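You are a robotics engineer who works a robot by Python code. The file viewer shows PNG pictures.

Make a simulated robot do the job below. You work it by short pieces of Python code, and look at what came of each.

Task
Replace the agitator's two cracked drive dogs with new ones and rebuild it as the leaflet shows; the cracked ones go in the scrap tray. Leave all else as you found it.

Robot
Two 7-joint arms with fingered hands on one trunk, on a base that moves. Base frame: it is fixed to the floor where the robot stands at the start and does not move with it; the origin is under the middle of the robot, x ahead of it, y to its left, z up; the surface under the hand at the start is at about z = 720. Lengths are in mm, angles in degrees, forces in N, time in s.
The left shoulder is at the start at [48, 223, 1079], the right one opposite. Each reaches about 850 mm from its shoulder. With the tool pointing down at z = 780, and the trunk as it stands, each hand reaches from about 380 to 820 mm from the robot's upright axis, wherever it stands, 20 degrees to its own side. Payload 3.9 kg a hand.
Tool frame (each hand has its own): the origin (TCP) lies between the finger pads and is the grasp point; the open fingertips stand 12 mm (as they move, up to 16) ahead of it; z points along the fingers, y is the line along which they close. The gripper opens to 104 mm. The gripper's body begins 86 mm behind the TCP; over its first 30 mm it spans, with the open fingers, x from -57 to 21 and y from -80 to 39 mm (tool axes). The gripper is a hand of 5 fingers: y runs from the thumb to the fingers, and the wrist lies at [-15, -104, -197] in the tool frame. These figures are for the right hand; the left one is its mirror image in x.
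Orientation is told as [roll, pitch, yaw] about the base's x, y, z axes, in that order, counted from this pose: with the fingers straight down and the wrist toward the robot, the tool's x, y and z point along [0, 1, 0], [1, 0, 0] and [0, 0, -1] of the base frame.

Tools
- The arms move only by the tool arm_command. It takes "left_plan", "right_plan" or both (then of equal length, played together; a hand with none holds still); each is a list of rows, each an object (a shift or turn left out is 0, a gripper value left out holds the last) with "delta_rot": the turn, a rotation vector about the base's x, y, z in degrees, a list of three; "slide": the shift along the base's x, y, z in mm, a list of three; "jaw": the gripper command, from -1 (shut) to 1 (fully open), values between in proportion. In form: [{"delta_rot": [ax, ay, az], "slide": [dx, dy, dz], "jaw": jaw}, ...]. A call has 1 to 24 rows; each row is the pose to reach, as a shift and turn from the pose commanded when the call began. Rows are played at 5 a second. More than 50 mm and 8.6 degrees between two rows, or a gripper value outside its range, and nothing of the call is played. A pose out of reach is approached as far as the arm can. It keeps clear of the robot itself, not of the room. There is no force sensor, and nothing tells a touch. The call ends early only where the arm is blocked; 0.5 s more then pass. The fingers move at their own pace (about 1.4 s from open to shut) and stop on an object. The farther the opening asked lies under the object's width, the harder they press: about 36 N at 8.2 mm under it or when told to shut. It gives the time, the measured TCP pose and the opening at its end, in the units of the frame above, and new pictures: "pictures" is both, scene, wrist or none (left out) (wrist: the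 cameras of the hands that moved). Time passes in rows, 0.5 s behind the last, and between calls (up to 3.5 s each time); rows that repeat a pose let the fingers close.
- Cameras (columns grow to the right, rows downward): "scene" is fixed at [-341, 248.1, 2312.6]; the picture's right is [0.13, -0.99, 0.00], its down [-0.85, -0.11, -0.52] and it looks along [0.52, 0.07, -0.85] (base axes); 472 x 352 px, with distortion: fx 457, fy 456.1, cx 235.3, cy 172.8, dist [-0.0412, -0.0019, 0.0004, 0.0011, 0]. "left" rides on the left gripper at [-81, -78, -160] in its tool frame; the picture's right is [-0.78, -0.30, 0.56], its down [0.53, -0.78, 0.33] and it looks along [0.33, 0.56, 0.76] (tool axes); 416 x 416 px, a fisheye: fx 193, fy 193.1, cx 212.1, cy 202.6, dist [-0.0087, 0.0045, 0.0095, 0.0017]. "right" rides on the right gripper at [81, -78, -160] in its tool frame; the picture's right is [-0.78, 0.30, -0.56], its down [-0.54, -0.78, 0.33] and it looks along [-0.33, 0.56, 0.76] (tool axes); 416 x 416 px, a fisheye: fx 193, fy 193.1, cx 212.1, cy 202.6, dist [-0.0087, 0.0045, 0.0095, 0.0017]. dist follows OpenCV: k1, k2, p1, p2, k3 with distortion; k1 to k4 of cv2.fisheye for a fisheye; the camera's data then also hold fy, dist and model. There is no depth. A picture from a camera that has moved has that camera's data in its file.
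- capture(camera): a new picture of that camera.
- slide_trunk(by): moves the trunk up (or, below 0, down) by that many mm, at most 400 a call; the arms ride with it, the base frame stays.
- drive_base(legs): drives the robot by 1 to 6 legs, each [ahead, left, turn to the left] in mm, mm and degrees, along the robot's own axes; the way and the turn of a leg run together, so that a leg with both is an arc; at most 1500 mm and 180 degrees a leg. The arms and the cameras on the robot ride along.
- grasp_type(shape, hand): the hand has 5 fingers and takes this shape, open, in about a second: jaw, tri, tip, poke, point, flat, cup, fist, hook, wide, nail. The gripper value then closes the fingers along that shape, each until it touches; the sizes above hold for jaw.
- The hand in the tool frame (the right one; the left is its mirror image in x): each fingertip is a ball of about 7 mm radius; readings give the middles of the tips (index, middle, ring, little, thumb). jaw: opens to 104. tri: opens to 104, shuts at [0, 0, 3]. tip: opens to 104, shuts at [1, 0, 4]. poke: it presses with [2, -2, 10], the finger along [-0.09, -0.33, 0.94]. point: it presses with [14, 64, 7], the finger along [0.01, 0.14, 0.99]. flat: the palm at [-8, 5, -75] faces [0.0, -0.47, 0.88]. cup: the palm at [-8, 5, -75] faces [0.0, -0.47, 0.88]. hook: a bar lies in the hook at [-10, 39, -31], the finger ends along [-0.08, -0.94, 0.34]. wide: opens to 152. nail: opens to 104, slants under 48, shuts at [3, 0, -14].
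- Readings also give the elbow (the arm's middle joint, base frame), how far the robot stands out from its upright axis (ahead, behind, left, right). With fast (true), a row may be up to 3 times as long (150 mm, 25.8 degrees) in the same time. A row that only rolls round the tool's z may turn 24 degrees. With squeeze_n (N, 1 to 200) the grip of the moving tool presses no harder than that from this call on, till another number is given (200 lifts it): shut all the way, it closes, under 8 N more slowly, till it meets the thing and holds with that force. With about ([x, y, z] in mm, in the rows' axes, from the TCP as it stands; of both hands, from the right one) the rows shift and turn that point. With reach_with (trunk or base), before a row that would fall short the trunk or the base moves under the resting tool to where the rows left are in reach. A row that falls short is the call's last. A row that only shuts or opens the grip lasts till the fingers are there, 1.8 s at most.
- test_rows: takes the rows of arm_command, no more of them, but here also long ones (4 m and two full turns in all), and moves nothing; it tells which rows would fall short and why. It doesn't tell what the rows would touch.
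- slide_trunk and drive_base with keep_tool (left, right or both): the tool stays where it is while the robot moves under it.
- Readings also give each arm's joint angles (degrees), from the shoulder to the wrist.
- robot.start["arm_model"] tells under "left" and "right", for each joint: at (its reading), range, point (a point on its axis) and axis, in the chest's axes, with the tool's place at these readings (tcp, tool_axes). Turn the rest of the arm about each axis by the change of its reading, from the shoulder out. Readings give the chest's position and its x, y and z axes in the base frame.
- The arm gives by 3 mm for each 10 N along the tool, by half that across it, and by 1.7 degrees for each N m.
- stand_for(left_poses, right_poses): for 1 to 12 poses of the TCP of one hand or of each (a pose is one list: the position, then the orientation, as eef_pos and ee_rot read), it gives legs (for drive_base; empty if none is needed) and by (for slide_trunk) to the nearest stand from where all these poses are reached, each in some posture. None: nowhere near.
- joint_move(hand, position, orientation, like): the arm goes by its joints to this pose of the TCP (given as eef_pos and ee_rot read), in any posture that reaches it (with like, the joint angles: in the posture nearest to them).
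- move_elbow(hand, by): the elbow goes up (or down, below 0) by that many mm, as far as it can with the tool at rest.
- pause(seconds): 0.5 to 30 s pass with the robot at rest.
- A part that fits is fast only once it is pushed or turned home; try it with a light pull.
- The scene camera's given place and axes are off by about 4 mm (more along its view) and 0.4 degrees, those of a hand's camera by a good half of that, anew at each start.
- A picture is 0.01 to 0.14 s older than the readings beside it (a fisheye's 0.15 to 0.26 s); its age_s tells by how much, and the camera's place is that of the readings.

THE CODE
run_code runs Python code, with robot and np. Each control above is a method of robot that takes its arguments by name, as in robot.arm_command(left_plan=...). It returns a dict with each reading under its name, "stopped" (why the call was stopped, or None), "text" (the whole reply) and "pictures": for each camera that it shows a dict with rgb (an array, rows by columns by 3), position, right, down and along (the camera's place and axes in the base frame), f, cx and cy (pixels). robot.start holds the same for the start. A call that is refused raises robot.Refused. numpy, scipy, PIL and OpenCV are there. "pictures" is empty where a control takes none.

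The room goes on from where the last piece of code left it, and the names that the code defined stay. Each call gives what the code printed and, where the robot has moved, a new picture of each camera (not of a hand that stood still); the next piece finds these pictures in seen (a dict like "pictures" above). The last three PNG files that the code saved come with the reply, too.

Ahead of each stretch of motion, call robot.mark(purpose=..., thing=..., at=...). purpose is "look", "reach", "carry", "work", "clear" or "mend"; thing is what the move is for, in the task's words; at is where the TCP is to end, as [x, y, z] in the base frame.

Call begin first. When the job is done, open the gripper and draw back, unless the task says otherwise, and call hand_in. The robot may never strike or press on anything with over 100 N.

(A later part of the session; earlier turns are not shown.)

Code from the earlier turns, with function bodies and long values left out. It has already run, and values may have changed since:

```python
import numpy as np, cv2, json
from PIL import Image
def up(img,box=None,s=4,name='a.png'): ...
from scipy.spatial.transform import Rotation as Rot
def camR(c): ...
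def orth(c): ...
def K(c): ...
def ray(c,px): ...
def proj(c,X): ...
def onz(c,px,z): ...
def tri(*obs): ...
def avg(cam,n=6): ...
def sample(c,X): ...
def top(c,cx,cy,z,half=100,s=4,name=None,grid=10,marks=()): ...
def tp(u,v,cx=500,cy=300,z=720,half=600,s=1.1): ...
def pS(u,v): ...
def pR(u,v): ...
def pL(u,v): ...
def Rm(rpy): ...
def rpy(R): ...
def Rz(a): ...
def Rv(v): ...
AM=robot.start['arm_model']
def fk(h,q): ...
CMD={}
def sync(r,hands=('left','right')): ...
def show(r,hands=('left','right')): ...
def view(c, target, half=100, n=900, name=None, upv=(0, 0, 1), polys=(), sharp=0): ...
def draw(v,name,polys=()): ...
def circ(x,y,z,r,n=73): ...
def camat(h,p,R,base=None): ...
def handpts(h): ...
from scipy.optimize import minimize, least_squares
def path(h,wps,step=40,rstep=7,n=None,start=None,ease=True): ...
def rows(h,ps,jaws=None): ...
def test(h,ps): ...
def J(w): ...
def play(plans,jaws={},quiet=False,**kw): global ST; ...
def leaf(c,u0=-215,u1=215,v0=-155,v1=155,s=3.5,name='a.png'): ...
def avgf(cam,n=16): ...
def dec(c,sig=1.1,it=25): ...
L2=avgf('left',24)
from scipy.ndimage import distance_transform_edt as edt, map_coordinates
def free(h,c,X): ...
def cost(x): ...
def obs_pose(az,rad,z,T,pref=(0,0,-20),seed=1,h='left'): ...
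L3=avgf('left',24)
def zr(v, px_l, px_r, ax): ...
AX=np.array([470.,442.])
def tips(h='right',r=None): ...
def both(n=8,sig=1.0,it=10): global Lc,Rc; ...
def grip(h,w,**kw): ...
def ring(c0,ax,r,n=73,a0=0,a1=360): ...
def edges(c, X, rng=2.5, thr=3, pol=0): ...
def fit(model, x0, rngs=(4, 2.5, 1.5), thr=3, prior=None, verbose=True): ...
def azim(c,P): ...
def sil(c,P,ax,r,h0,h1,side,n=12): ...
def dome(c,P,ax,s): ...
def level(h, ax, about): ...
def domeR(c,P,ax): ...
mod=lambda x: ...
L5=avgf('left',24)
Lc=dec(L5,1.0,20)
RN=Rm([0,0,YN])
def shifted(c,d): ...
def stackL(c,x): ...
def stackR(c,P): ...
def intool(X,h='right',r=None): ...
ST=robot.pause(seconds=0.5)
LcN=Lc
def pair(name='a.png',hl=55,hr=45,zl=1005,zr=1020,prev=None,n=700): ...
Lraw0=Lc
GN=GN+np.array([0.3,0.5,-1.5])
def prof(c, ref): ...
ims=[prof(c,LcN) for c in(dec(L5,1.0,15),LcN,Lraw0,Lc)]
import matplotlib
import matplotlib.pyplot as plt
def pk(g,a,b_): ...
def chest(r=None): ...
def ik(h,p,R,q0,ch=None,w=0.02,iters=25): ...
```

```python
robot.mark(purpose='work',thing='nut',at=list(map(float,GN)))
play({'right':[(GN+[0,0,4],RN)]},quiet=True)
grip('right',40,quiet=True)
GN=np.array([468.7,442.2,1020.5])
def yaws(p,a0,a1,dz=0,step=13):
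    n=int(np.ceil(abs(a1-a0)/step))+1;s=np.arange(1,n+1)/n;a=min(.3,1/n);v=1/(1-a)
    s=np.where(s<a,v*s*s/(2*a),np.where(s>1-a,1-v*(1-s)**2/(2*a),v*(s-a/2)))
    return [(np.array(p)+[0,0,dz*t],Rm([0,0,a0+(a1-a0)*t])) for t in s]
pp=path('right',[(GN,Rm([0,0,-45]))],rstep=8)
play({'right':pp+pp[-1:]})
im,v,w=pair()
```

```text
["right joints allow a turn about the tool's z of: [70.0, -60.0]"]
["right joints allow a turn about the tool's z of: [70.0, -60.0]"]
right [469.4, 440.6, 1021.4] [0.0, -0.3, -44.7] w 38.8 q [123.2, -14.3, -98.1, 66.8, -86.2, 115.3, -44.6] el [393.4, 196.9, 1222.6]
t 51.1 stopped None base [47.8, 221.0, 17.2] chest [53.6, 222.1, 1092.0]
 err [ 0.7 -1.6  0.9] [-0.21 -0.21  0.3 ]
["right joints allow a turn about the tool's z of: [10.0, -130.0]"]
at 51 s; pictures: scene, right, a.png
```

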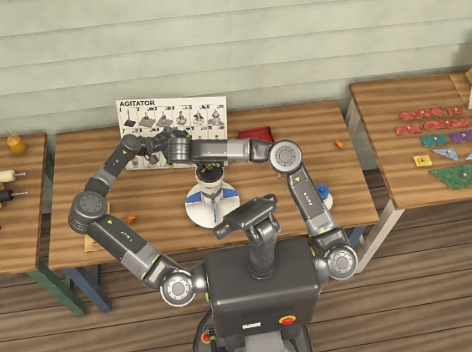

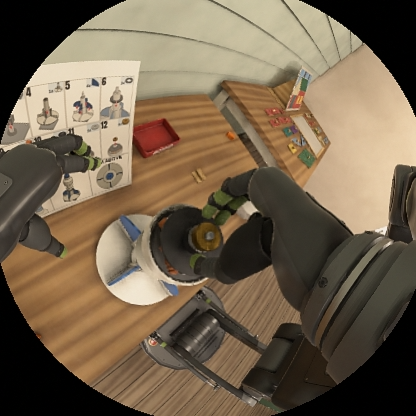

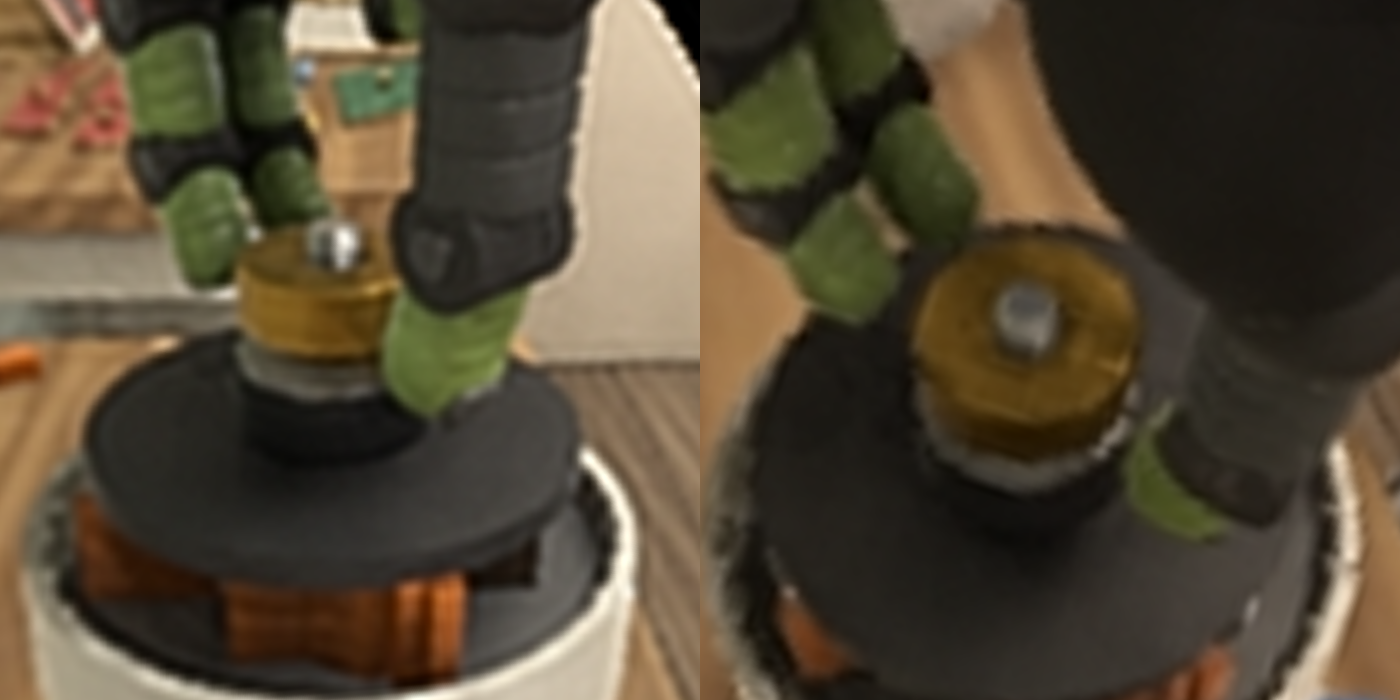

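```python
Lref=Lc
grip('right',18,squeeze_n=28)
pp=path('right',[(GN+[0,0,.7],Rm([0,0,78]))],rstep=8)
play({'right':pp+pp[-1:]});print(ST['right_fingertips'])
im,v,w=pair(prev=im)
def nutrise(c,lo=215,hi=265):
    im_=prof(c,LcN);b=im_[:,lo:hi].mean(1);l=np.gradient(b.mean(1));y=np.gradient(b[:,0]-b[:,2])
    print('nut bottom',pk(-y,120,260),'washer bottom',pk(-l,255,330),'hub bottom',pk(l,360,450));return im_
Image.fromarray(np.hstack([nutrise(c) for c in(LcN,Lref,Lc)]).astype(np.uint8)).save('b.png')
```

```text
right [468.1, 439.7, 1021.8] [0.0, -0.3, -44.6] w 19.7 q [123.2, -14.3, -98.0, 67.0, -86.1, 115.3, -44.5] el [393.4, 196.9, 1222.6]
t 52.5 stopped None base [47.8, 221.1, 17.2] chest [52.8, 223.6, 1091.4]
 err [-0.6 -2.5  1.3] [-0.21 -0.21  0.4 ]
["right joints allow a turn about the tool's z of: [10.0, -130.0]"]
right [469.6, 441.0, 1021.7] [0.0, -0.1, 77.8] w 20.6 q [110.6, 17.4, -83.1, 94.6, -88.3, 64.5, -159.7] el [475.6, 34.1, 1166.0]
t 56.6 stopped None base [47.8, 221.1, 17.2] chest [55.6, 221.7, 1092.0]
 err [ 0.9 -1.2  0.5] [ 0.1  -0.02 -0.2 ]
["right joints allow a turn about the tool's z of: [130.0, 0.0]"]
[[9.7, 17.9, 3.9], [-10.0, 16.0, 4.3], [-25.6, -3.9, -64.9], [-36.7, -6.1, -70.8], [0.5, -19.6, 2.8]]
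nut bottom 18.88 washer bottom 27.11 hub bottom 44.59
nut bottom 25.9 washer bottom 26.79 hub bottom 44.25
nut bottom 12.27 washer bottom 32.78 hub bottom 44.03
at 57 s; pictures: scene, right, a.png, b.png
```

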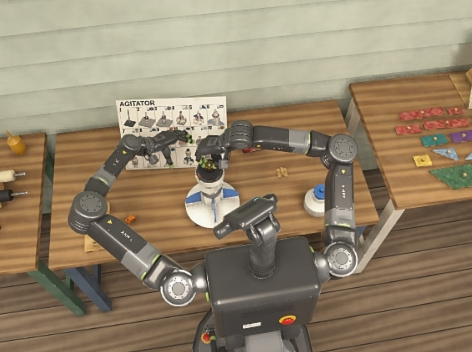

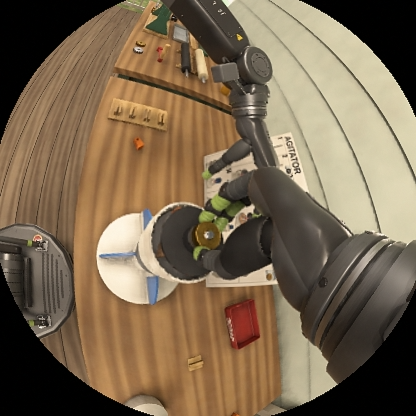

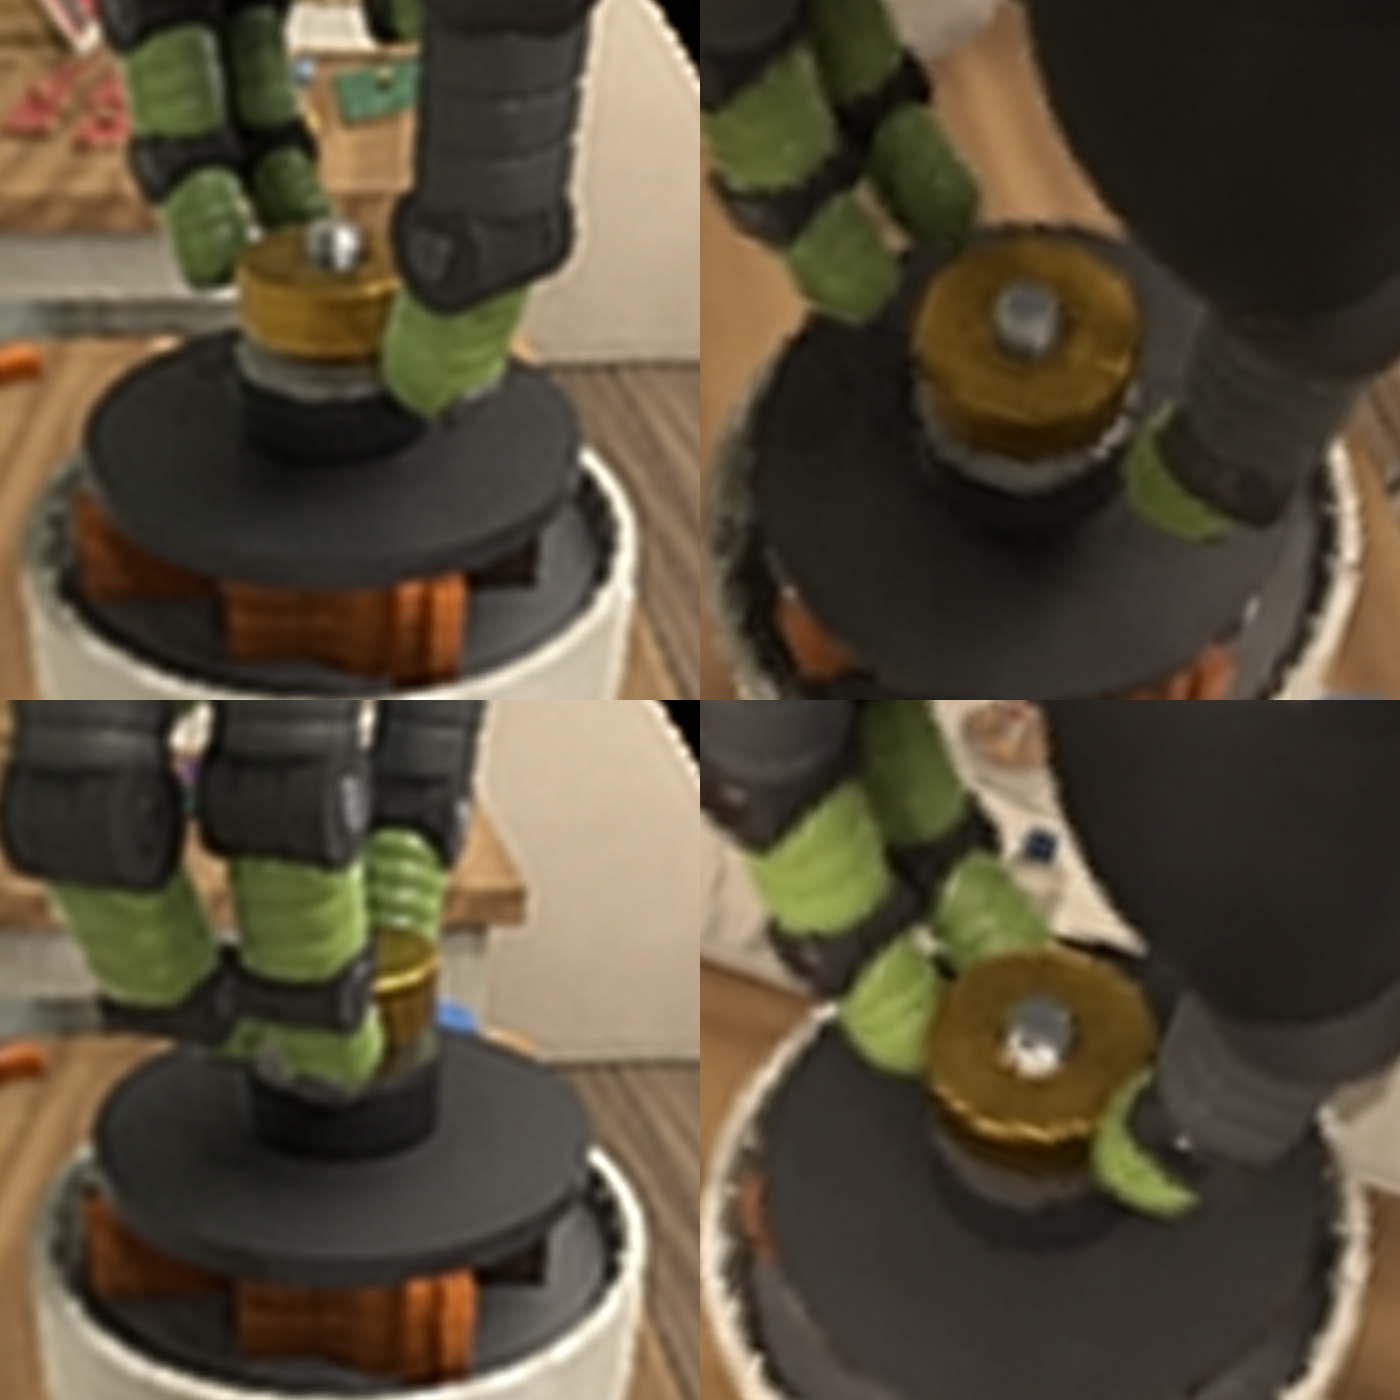

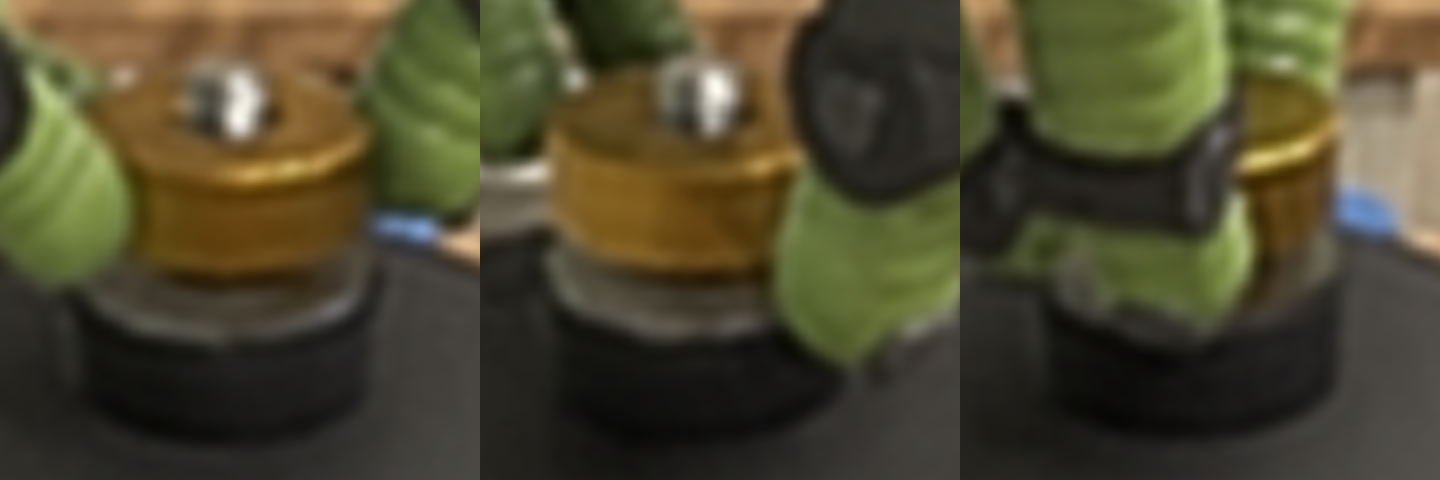

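```python
R78=Rm([0,0,78])
play({'right':[(GN+[0,0,d],R78) for d in(2.5,4,4)]});print(ST['right_fingertips'])
Lp=Lc
im,v,w=pair()
Image.fromarray(np.hstack([prof(c,LcN) for c in(LcN,Lp,Lc)]).astype(np.uint8)).save('b.png')
```

```text
right [470.0, 440.4, 1021.9] [0.1, 0.1, 77.8] w 20.6 q [110.7, 17.2, -83.0, 94.4, -88.2, 64.7, -159.7] el [473.0, 34.2, 1165.8]
t 57.7 stopped None base [47.8, 221.0, 17.2] chest [55.8, 221.6, 1092.0]
 err [ 1.3 -1.8 -2.6] [-0.08  0.12 -0.2 ]
["right joints allow a turn about the tool's z of: [130.0, 0.0]"]
[[9.7, 17.9, 3.9], [-9.0, 15.6, 3.5], [-25.6, -3.9, -64.9], [-36.7, -6.1, -70.8], [0.5, -19.6, 2.8]]
at 58 s; pictures: scene, a.png, b.png
```

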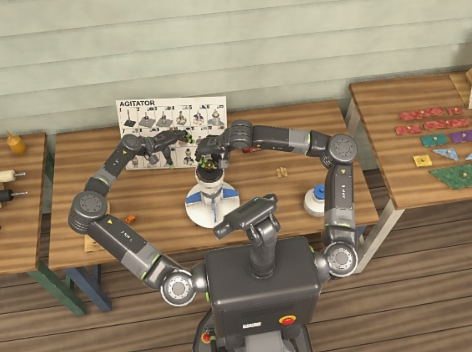

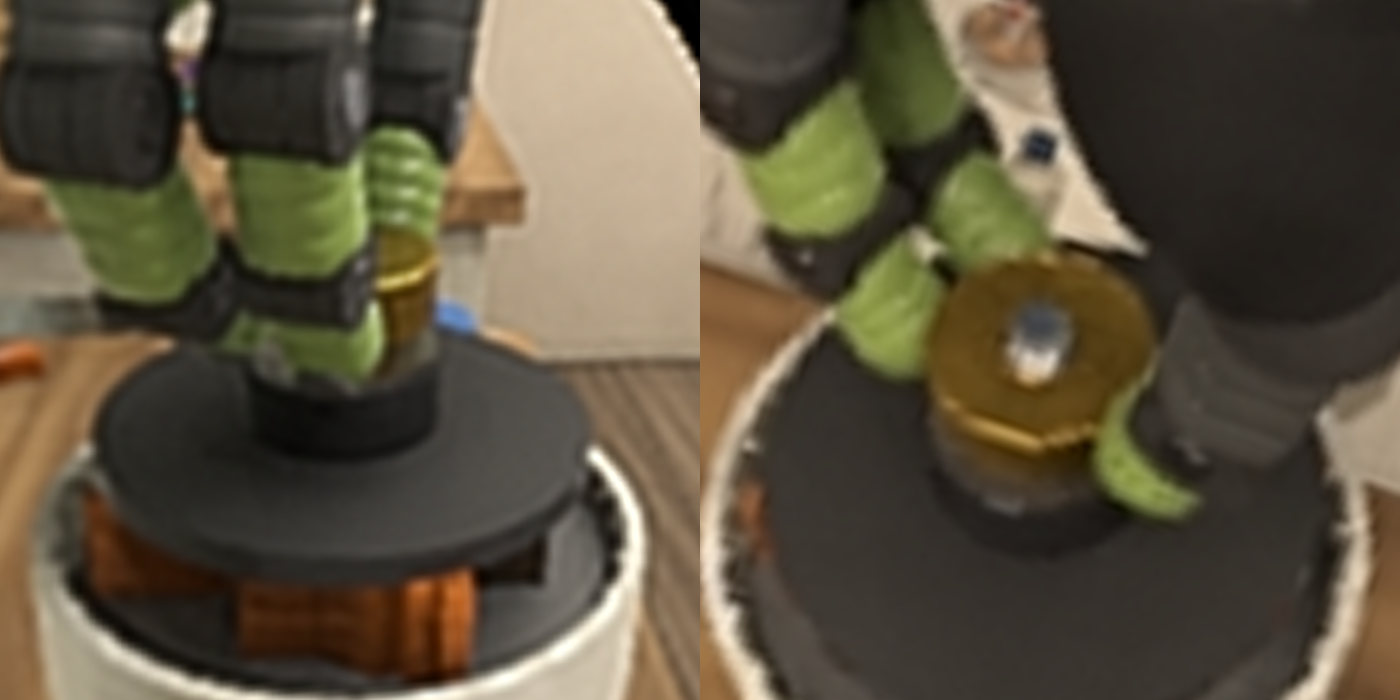

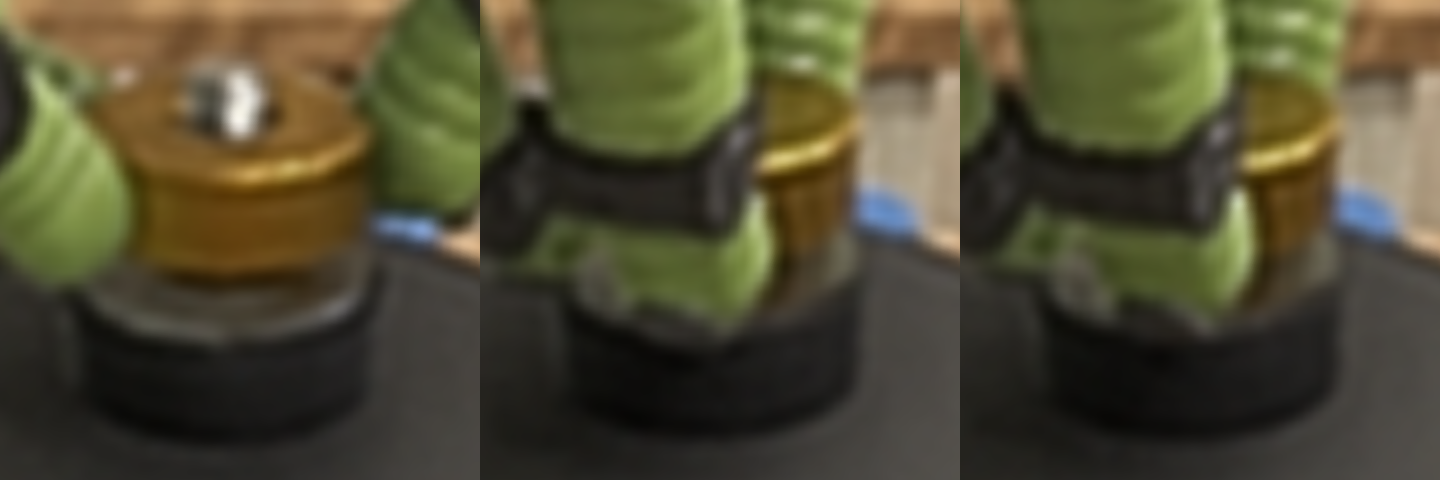

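```python
play({'right':[(GN+[0,0,.7],R78)]},quiet=True)
grip('right',40,quiet=True)
pp=path('right',[(GN+[0,0,.5],Rm([0,0,15]))],rstep=8)
play({'right':pp})
L6=dec(avgf('left',16),1.0,15)
ims=[prof(c,LcN) for c in(dec(L5,1.0,15),L6)]
def nutm(im_):
    b=im_[:,215:265].mean(1);l=np.gradient(b.mean(1))
    o=[pk(b.mean(1)-b.mean(1)[50:160].min(),60,160),pk(-l,170,240),pk(-l,255,330),pk(l,360,450)];print('top hl, nut bottom, washer bottom, hub bottom',o)
for i_ in ims: nutm(i_)
Image.fromarray(cv2.resize(np.hstack(ims).astype(np.uint8),None,fx=1.5,fy=1.5,interpolation=cv2.INTER_CUBIC)).save('b.png')
```

```text
["right joints allow a turn about the tool's z of: [130.0, 0.0]"]
["right joints allow a turn about the tool's z of: [130.0, 0.0]"]
right [468.4, 440.9, 1021.4] [0.2, -0.3, 15.0] w 39.3 q [126.2, 4.5, -94.2, 95.7, -99.3, 87.2, -86.1] el [436.6, 99.0, 1236.4]
t 62.5 stopped None base [47.8, 221.0, 17.2] chest [56.6, 224.0, 1081.7]
 err [-0.3 -1.3  0.4] [ 0.27 -0.24  0.  ]
["right joints allow a turn about the tool's z of: [70.0, -70.0]"]
top hl, nut bottom, washer bottom, hub bottom [np.float64(10.2), np.float64(18.53), np.float64(27.59), np.float64(44.99)]
top hl, nut bottom, washer bottom, hub bottom [np.float64(9.5), np.float64(17.43), np.float64(26.54), np.float64(44.2)]
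at 63 s; pictures: scene, right, b.png
```

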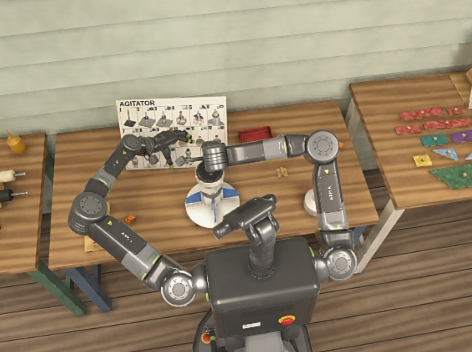

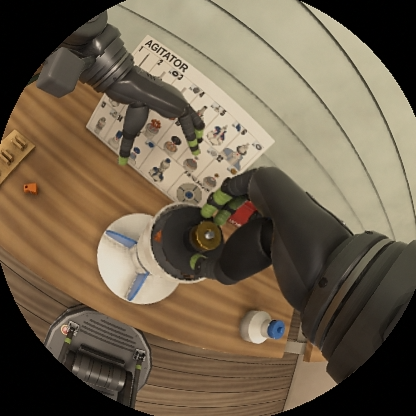

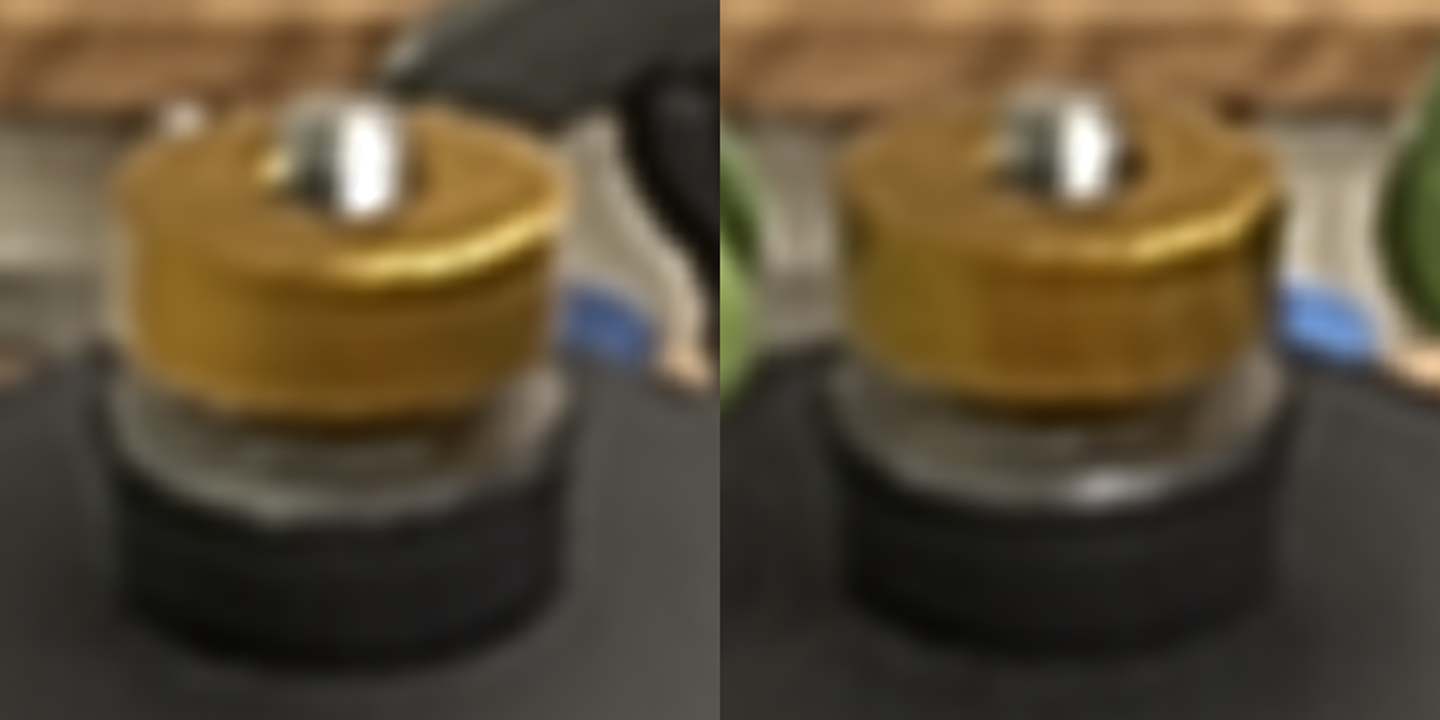

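```python
G2=GN+[0,0,-1.2];R15=Rm([0,0,15])
def yerr():
    Cp,CR=chest();P,Rq,_,_=fk('right',ST['right_joint angles'])
    print('yaw err %.2f fk %.2f'%(Rot.from_matrix(Rm(ST['right_ee_rot'])@CMD['right'][1].T).as_rotvec(degrees=True)[2],Rot.from_matrix(CR@Rq@CMD['right'][1].T).as_rotvec(degrees=True)[2]),'pos err',np.array(ST['right_eef_pos'])-CMD['right'][0],'w',ST['right_gripper_width'],[ST['right_fingertips'][i] for i in(0,1,4)])
_play=play
def play(*a,**k):
    import io,contextlib
    b=io.StringIO()
    with contextlib.redirect_stdout(b): r=_play(*a,**k)
    s='\n'.join(l for l in b.getvalue().split('\n') if l and not(l.startswith('["') and 'joints allow' in l and l.count('", ')==0))
    if s: print(s)
    return r
play({'right':[(G2,R15)]},quiet=True);yerr()
grip('right',0,squeeze_n=200,quiet=True);yerr()
play({'right':[(G2,Rm([0,0,a])) for a in(19,23,27)]},quiet=True);yerr()
play({'right':[(G2,Rm([0,0,a])) for a in(23,19)]},quiet=True);yerr()
im,v,w=pair()
```

```text
yaw err 0.10 fk 0.11 pos err [-0.6 -1.   0.6] w 39.3 [[8.9, 27.1, 4.1], [-8.3, 27.3, 3.3], [-0.4, -28.0, 3.1]]
yaw err 0.10 fk 0.07 pos err [-0.2 -0.9  0.2] w 21.0 [[9.9, 15.5, 3.8], [-8.8, 16.0, 4.6], [0.0, -20.0, 2.2]]
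yaw err 0.50 fk 0.34 pos err [-1.6  1.1  2.3] w 14.9 [[11.1, 9.9, 3.2], [-7.8, 17.0, 3.9], [5.2, -15.5, 2.1]]
yaw err 0.70 fk 0.69 pos err [-0.7  2.6  0. ] w 15.9 [[7.8, 12.4, 4.6], [-13.0, 15.2, 2.9], [10.8, -11.9, 0.2]]
at 66 s; pictures: scene, right, a.png
```

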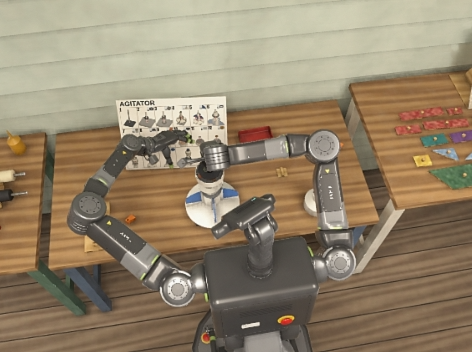

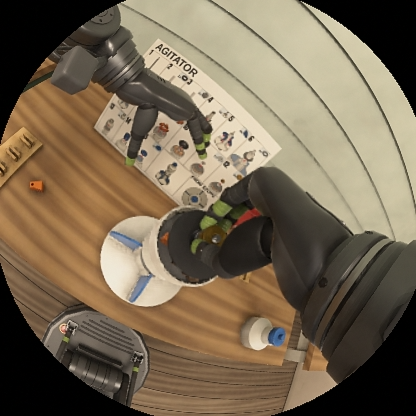

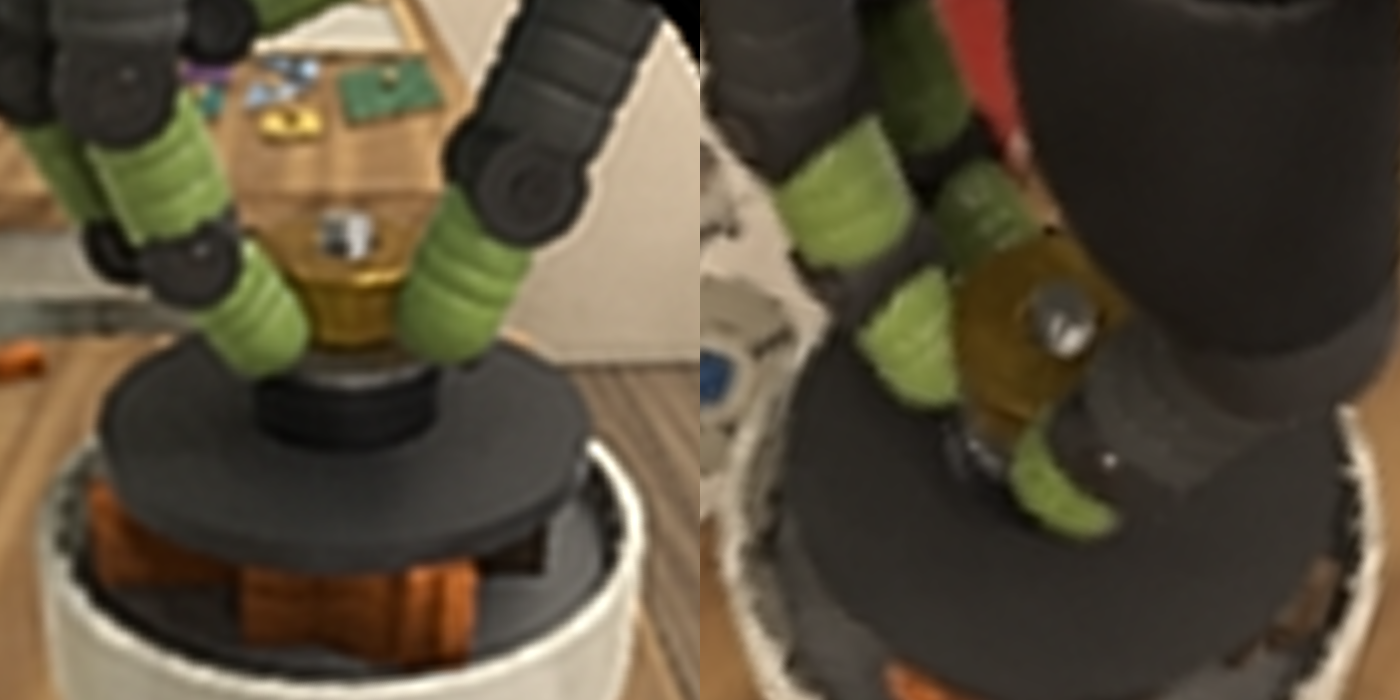

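```python
robot.mark(purpose='mend',thing='nut',at=list(map(float,G2)))
Lbad=Lc
play({'right':[(G2,Rm([0,0,19]))]*2},{'right':J(42)},quiet=True,squeeze_n=25);yerr()
im,v,w=pair(prev=im)
Image.fromarray(np.hstack([cv2.resize(c['rgb'][100:340,250:416],None,fx=3,fy=3,interpolation=cv2.INTER_CUBIC) for c in(L6,Lbad,Lc)])).save('b.png')
```

```text
yaw err 0.30 fk 0.23 pos err [ 1.5 -2.3  0.4] w 42.8 [[7.9, 27.9, 3.7], [-9.0, 27.5, 4.2], [-0.2, -28.6, 2.5]]
at 68 s; pictures: scene, right, a.png, b.png
```

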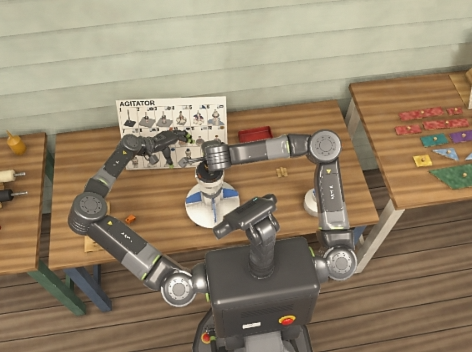

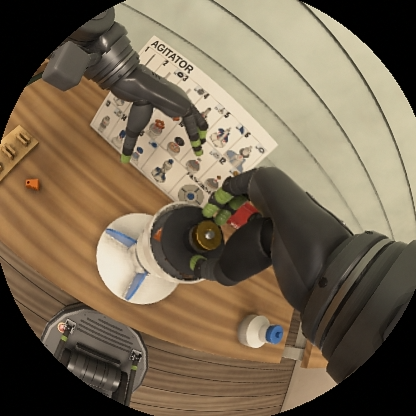

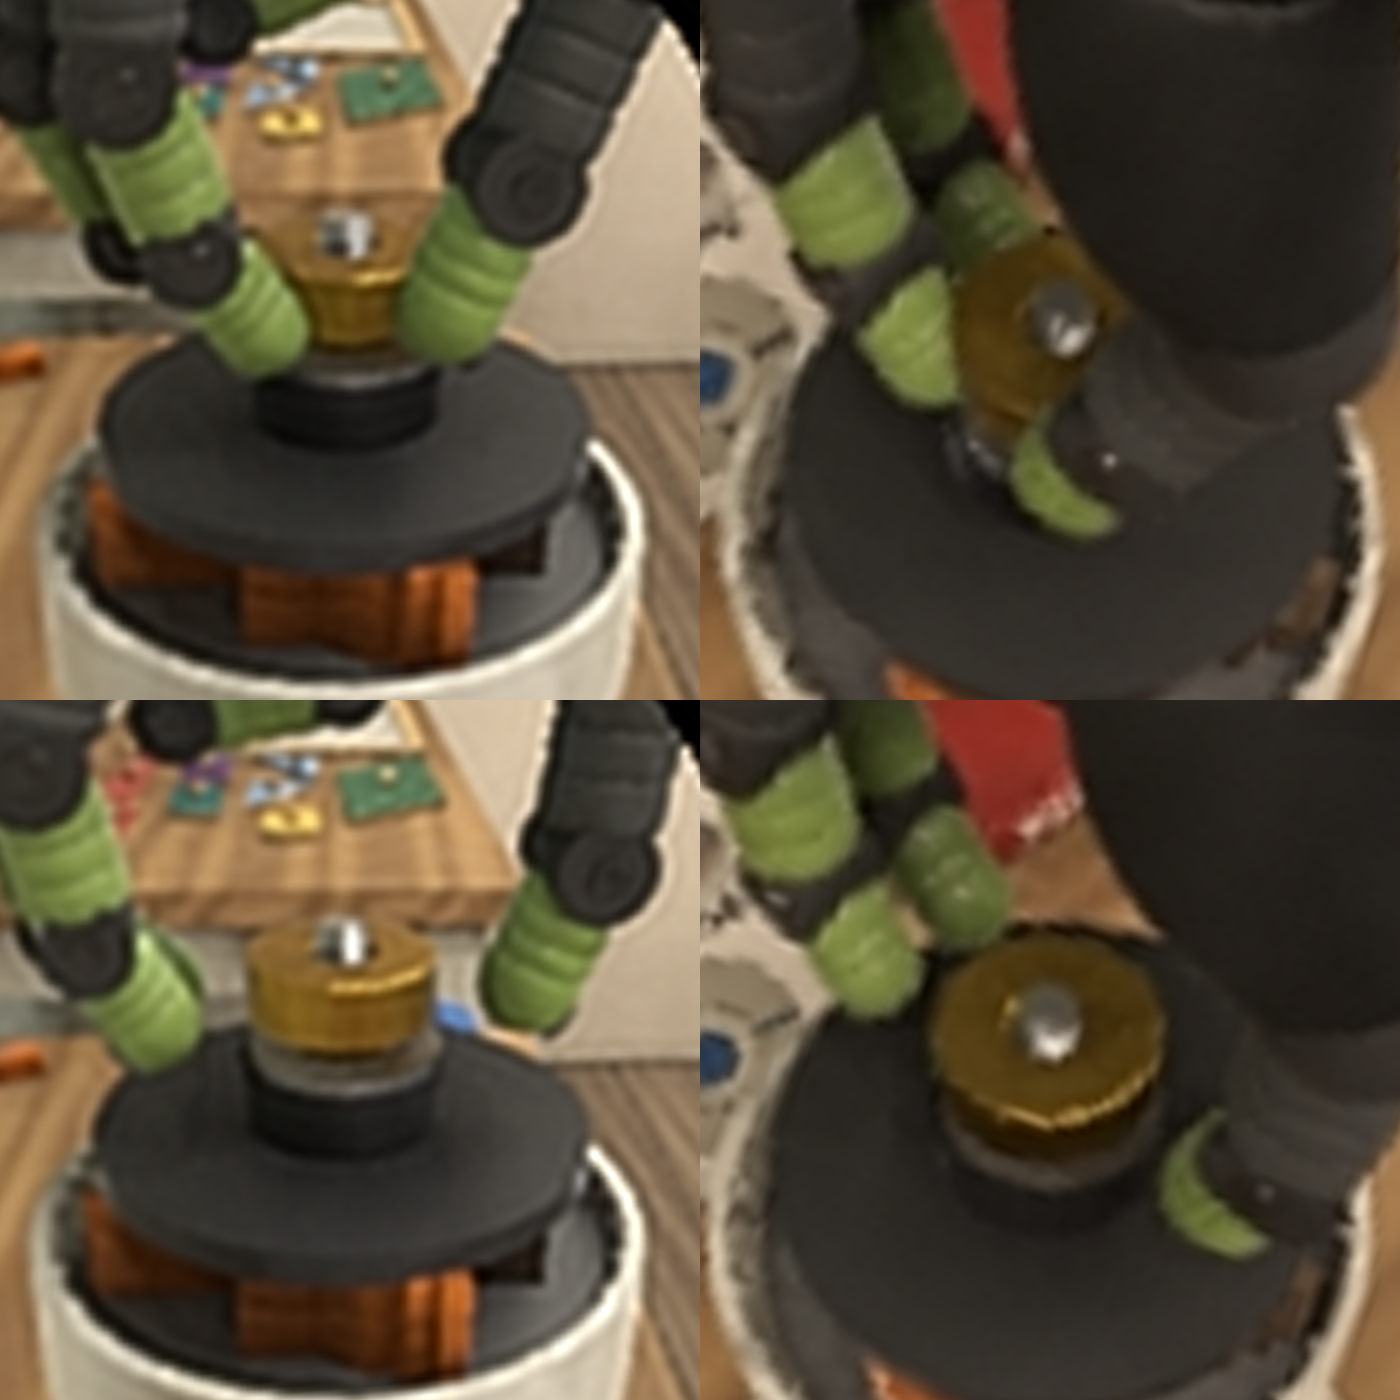

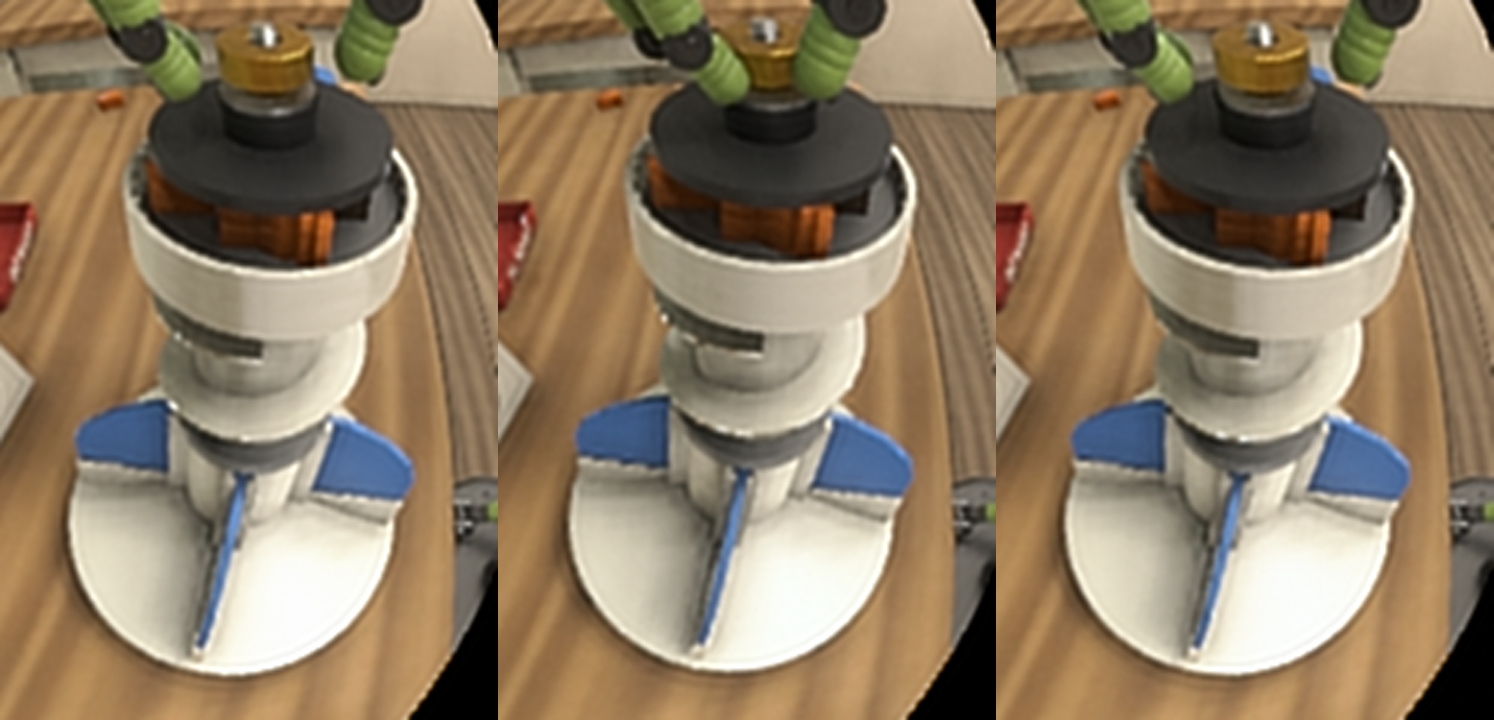

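```python
robot.mark(purpose='work',thing='nut',at=list(map(float,GN)))
pp=path('right',[(GN,Rm([0,0,-45]))],rstep=8)
play({'right':pp+pp[-1:]},{'right':J(39)},quiet=True);yerr()
L7=dec(avgf('left',16),1.0,15)
A=prof(Lref,LcN);B=prof(L7,LcN)
def reg(A,B,box):
    x0,y0,x1,y1=box;yy,xx=np.mgrid[y0:y1:2,x0:x1:2];a=A[y0:y1:2,x0:x1:2]
    def f(d):
        b=np.stack([map_coordinates(B[...,i],[yy+d[1],xx+d[0]],order=1) for i in range(3)],-1);return (b*d[2]+d[3]-a).ravel()
    return least_squares(f,[0.1,0.1,1,0],diff_step=None,x_scale=[1,1,.1,5]).x[:2]/10
for nm,b in(('shaft tip',(175,45,275,95)),('nut left',(70,130,270,215)),('nut lower',(80,225,270,295)),('washer',(70,310,260,365)),('hub',(90,390,280,465))): print(nm,reg(A,B,b))
Image.fromarray(cv2.resize(np.hstack([A,B,np.clip(128+3*(B-A),0,255)]).astype(np.uint8),None,fx=1.1,fy=1.1,interpolation=cv2.INTER_CUBIC)).save('b.png')
```

```text
yaw err 0.10 fk 0.04 pos err [ 0.9 -2.4  0.9] w 39.6 [[7.8, 26.3, 4.5], [-9.3, 26.0, 3.3], [-0.5, -27.7, 2.3]]
shaft tip [0.69 0.09]
nut left [ 0.96 -0.29]
nut lower [ 1.35 -0.2 ]
washer [ 1.39 -0.05]
hub [0.7  0.05]
at 70 s; pictures: scene, right, b.png
```

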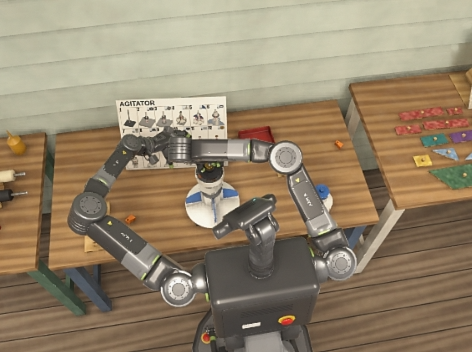

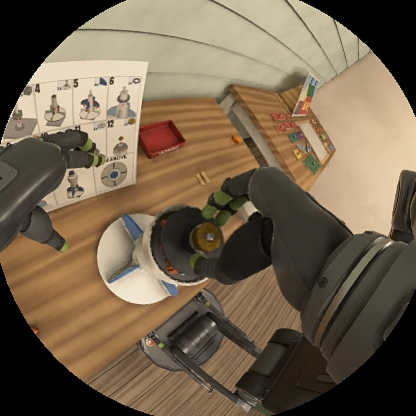

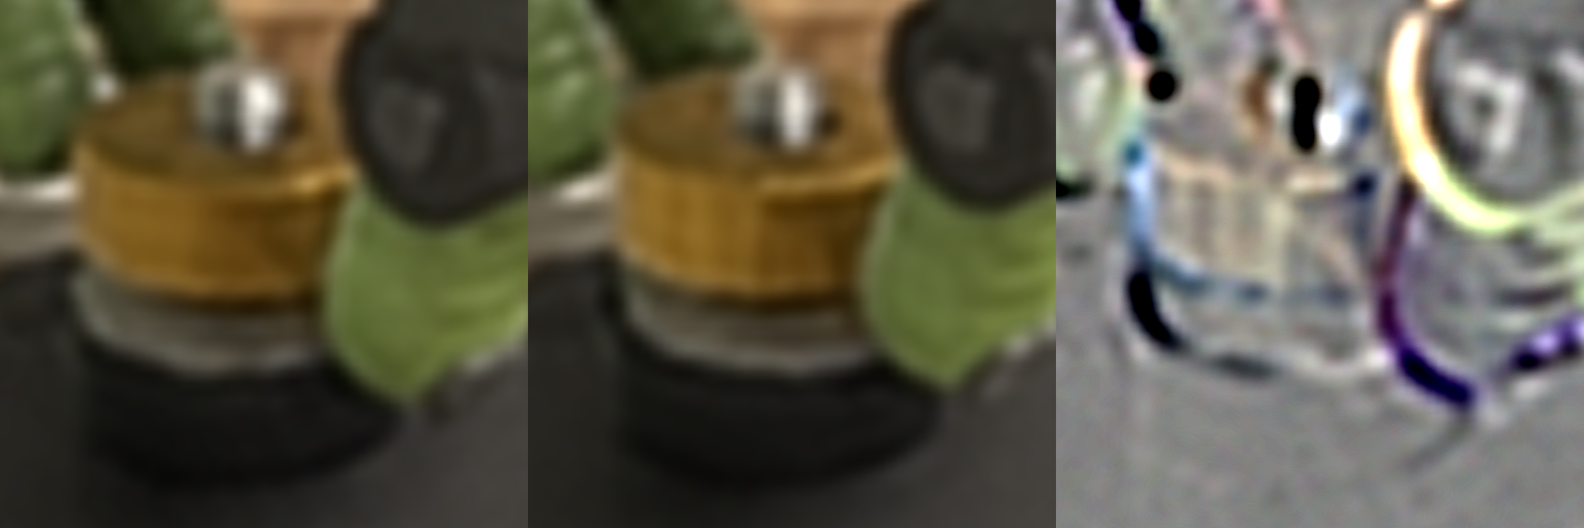

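```python
q=np.array(ST['right_joint angles']);print(q)
q0=ik('right',GN,RN,q)[0];qf=q0.copy();qf[4]+=180;qf[5]*=-1;qf[6]+=180
for dz in(0,100):
    ch=(chest()[0]+[0,0,dz],chest()[1]);print('trunk',dz)
    q1,e,er,el=ik('right',GN,RN,qf,ch);print(q1.round(),e,er)
    for sg in(1,-1):
        q=q1
        for a in range(20,20+sg*300,sg*10):
            q2,e,er,el=ik('right',GN,Rm([0,0,a]),q,ch,w=.1)
            if e>1.5 or er>1: break
            q=q2;ell=el
            if a%40==20: print('   ',a,q.round(),el.round())
        print(sg,'last yaw',a-sg*10,q.round(),ell.round())
```

```text
[126.3 -14.1 -98.9  66.8 -83.4 114.7 -44.9]
trunk 0
[126.   5. -94.  96.  81. -84.  89.] 2.267043238443673e-05 1.7158754984682134e-05
    20 [126.   5. -95.  96.  81. -84.  89.] [ 439.   96. 1232.]
    60 [116.  15. -86.  98.  84. -69.  45.] [ 471.   46. 1179.]
    100 [105.  15. -74.  86. 102. -71. -10.] [ 484.   54. 1123.]
    140 [103.   4. -70.  63. 118. -91. -57.] [ 473.  115. 1114.]
1 last yaw 170 [ 109.   -8.  -80.   41.  129. -109.  -92.] [ 442.  177. 1144.]
    20 [126.   5. -95.  96.  81. -84.  89.] [ 439.   96. 1232.]
    -20 [ 135.   -9. -105.   80.   98.  -96.  119.] [ 387.  165. 1265.]
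    -60 [ 134.  -22. -115.   55.  116. -112.  140.] [ 354.  227. 1243.]
-1 last yaw -60 [ 134.  -22. -115.   55.  116. -112.  140.] [ 354.  227. 1243.]
trunk 100
[ 118.    4. -102.  101.   70.  -79.   98.] 3.397290508535059e-05 1.4477733201131276e-05
    20 [ 116.    5. -101.  101.   69.  -80.   98.] [ 461.  107. 1277.]
    60 [106.  16. -92. 103.  70. -63.  51.] [ 484.   46. 1224.]
    100 [ 97.  17. -81.  91.  95. -62. -10.] [ 488.   42. 1174.]
    140 [ 93.   6. -74.  69. 112. -84. -60.] [ 478.  101. 1154.]
    180 [ 101.   -9.  -86.   42.  125. -106. -105.] [ 445.  183. 1194.]
1 last yaw 190 [ 102.  -14.  -90.   36.  127. -112. -116.] [ 431.  206. 1202.]
    20 [ 116.    5. -101.  101.   69.  -80.   98.] [ 461.  107. 1277.]
    -20 [ 122.   -9. -107.   86.   87.  -95.  128.] [ 420.  178. 1301.]
    -60 [ 122.  -21. -115.   62.  108. -106.  150.] [ 386.  231. 1290.]
-1 last yaw -60 [ 122.  -21. -115.   62.  108. -106.  150.] [ 386.  231. 1290.]
at 70 s; pictures: none, as the robot has not moved
```

```python
def rolls(p,a0,a1,step=17):
    n=int(np.ceil(abs(a1-a0)/step))+1;s=np.arange(1,n+1)/n;a=1/n;v=1/(1-a)
    s=np.where(s<a,v*s*s/(2*a),np.where(s>1-a,1-v*(1-s)**2/(2*a),v*(s-a/2)))
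    return [(np.array(p,float),Rm([0,0,a0+(a1-a0)*t])) for t in s]
A0,A1=-45,80
turned=157
def unscrew():
    global turned
    p=CMD['right'][0].copy()
    grip('right',18,squeeze_n=25,quiet=True)
    play({'right':rolls(p,A0,A1)+[(p+[0,0,3.2],Rm([0,0,A1]))]*2},quiet=True);turned+=A1-A0
    print('turned',turned,end=' ');yerr();return p
def back(p):
    play({'right':[(p+[0,0,.35],Rm([0,0,A1]))]*2},{'right':J(38)},quiet=True)
    play({'right':rolls(p+[0,0,.35],A1,A0,20)},quiet=True)
GN=np.array([468.6,442.4,1020.5])
p=unscrew()
im,v,w=pair()
```

```text
turned 282 yaw err 0.20 fk 0.09 pos err [ 0.9 -1.1 -1.3] w 19.3 [[9.2, 17.9, 4.8], [-8.8, 16.0, 3.9], [0.5, -18.6, 3.4]]
at 75 s; pictures: scene, right, a.png
```

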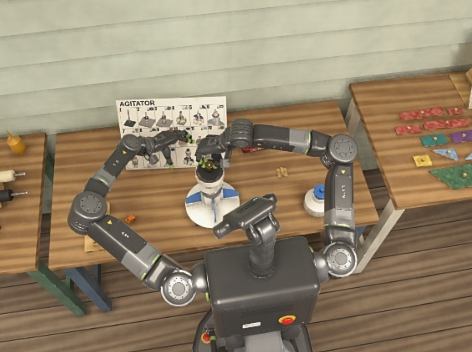

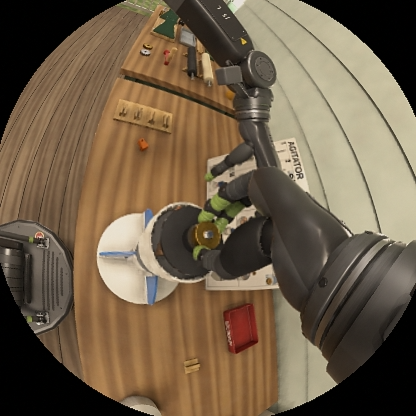

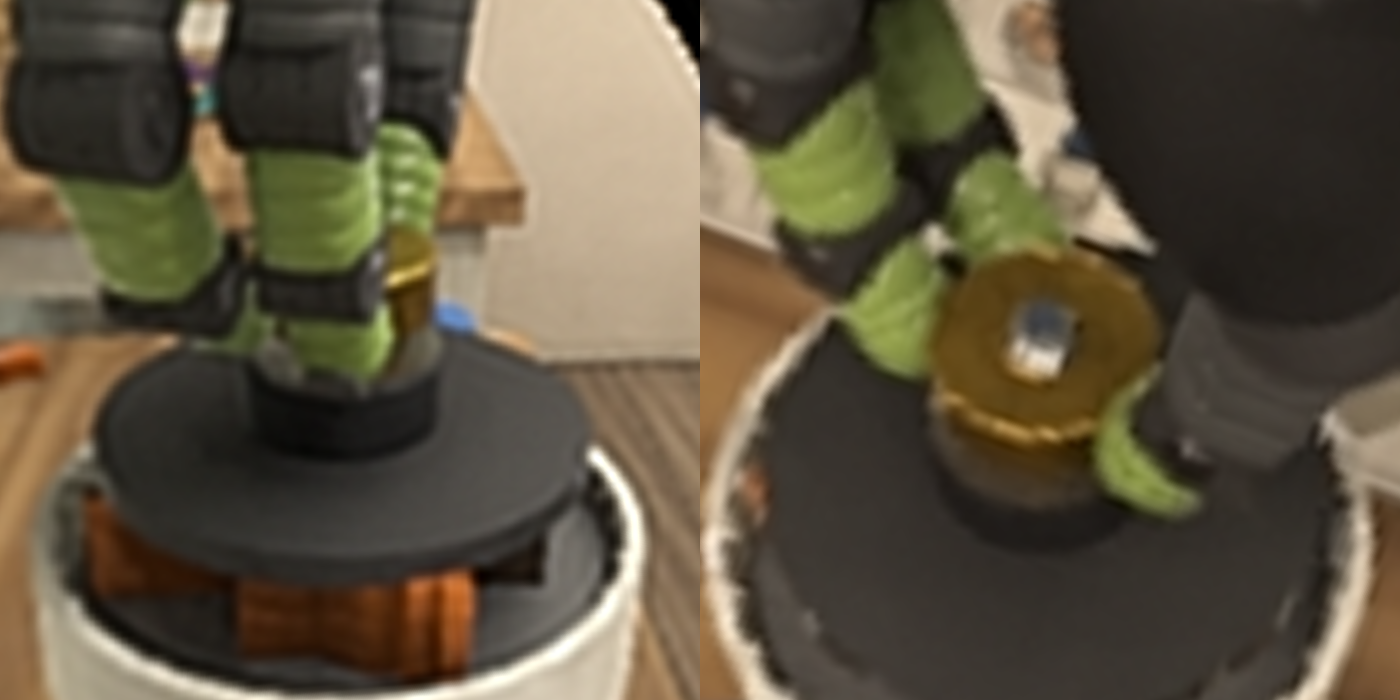

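```python
def rise(ref=None):
    c=dec(avgf('left',10),1.0,15);A=prof(ref or Lref,LcN);B=prof(c,LcN)
    d={nm:reg(A,B,b) for nm,b in(('tip',(175,45,275,85)),('top',(70,130,270,215)),('low',(80,225,270,290)),('hub',(90,390,280,465)))}
    print('rise',{k:v.round(2).tolist() for k,v in d.items()},'->',round(((d['tip'][1]+d['hub'][1])/2-(d['top'][1]+d['low'][1])/2)/.93,2));return B
back(p);B1=rise()
p=unscrew()
im,v,w=pair()
```

```text
rise {'tip': [0.77, -0.27], 'top': [1.05, -0.76], 'low': [1.38, -0.75], 'hub': [0.89, -0.19]} -> 0.56
turned 407 yaw err -0.00 fk 0.10 pos err [ 1.2  -1.6  -1.15] w 21.4 [[8.7, 17.9, 4.1], [-9.8, 15.6, 2.7], [-1.9, -17.8, 2.1]]
at 82 s; pictures: scene, a.png
```

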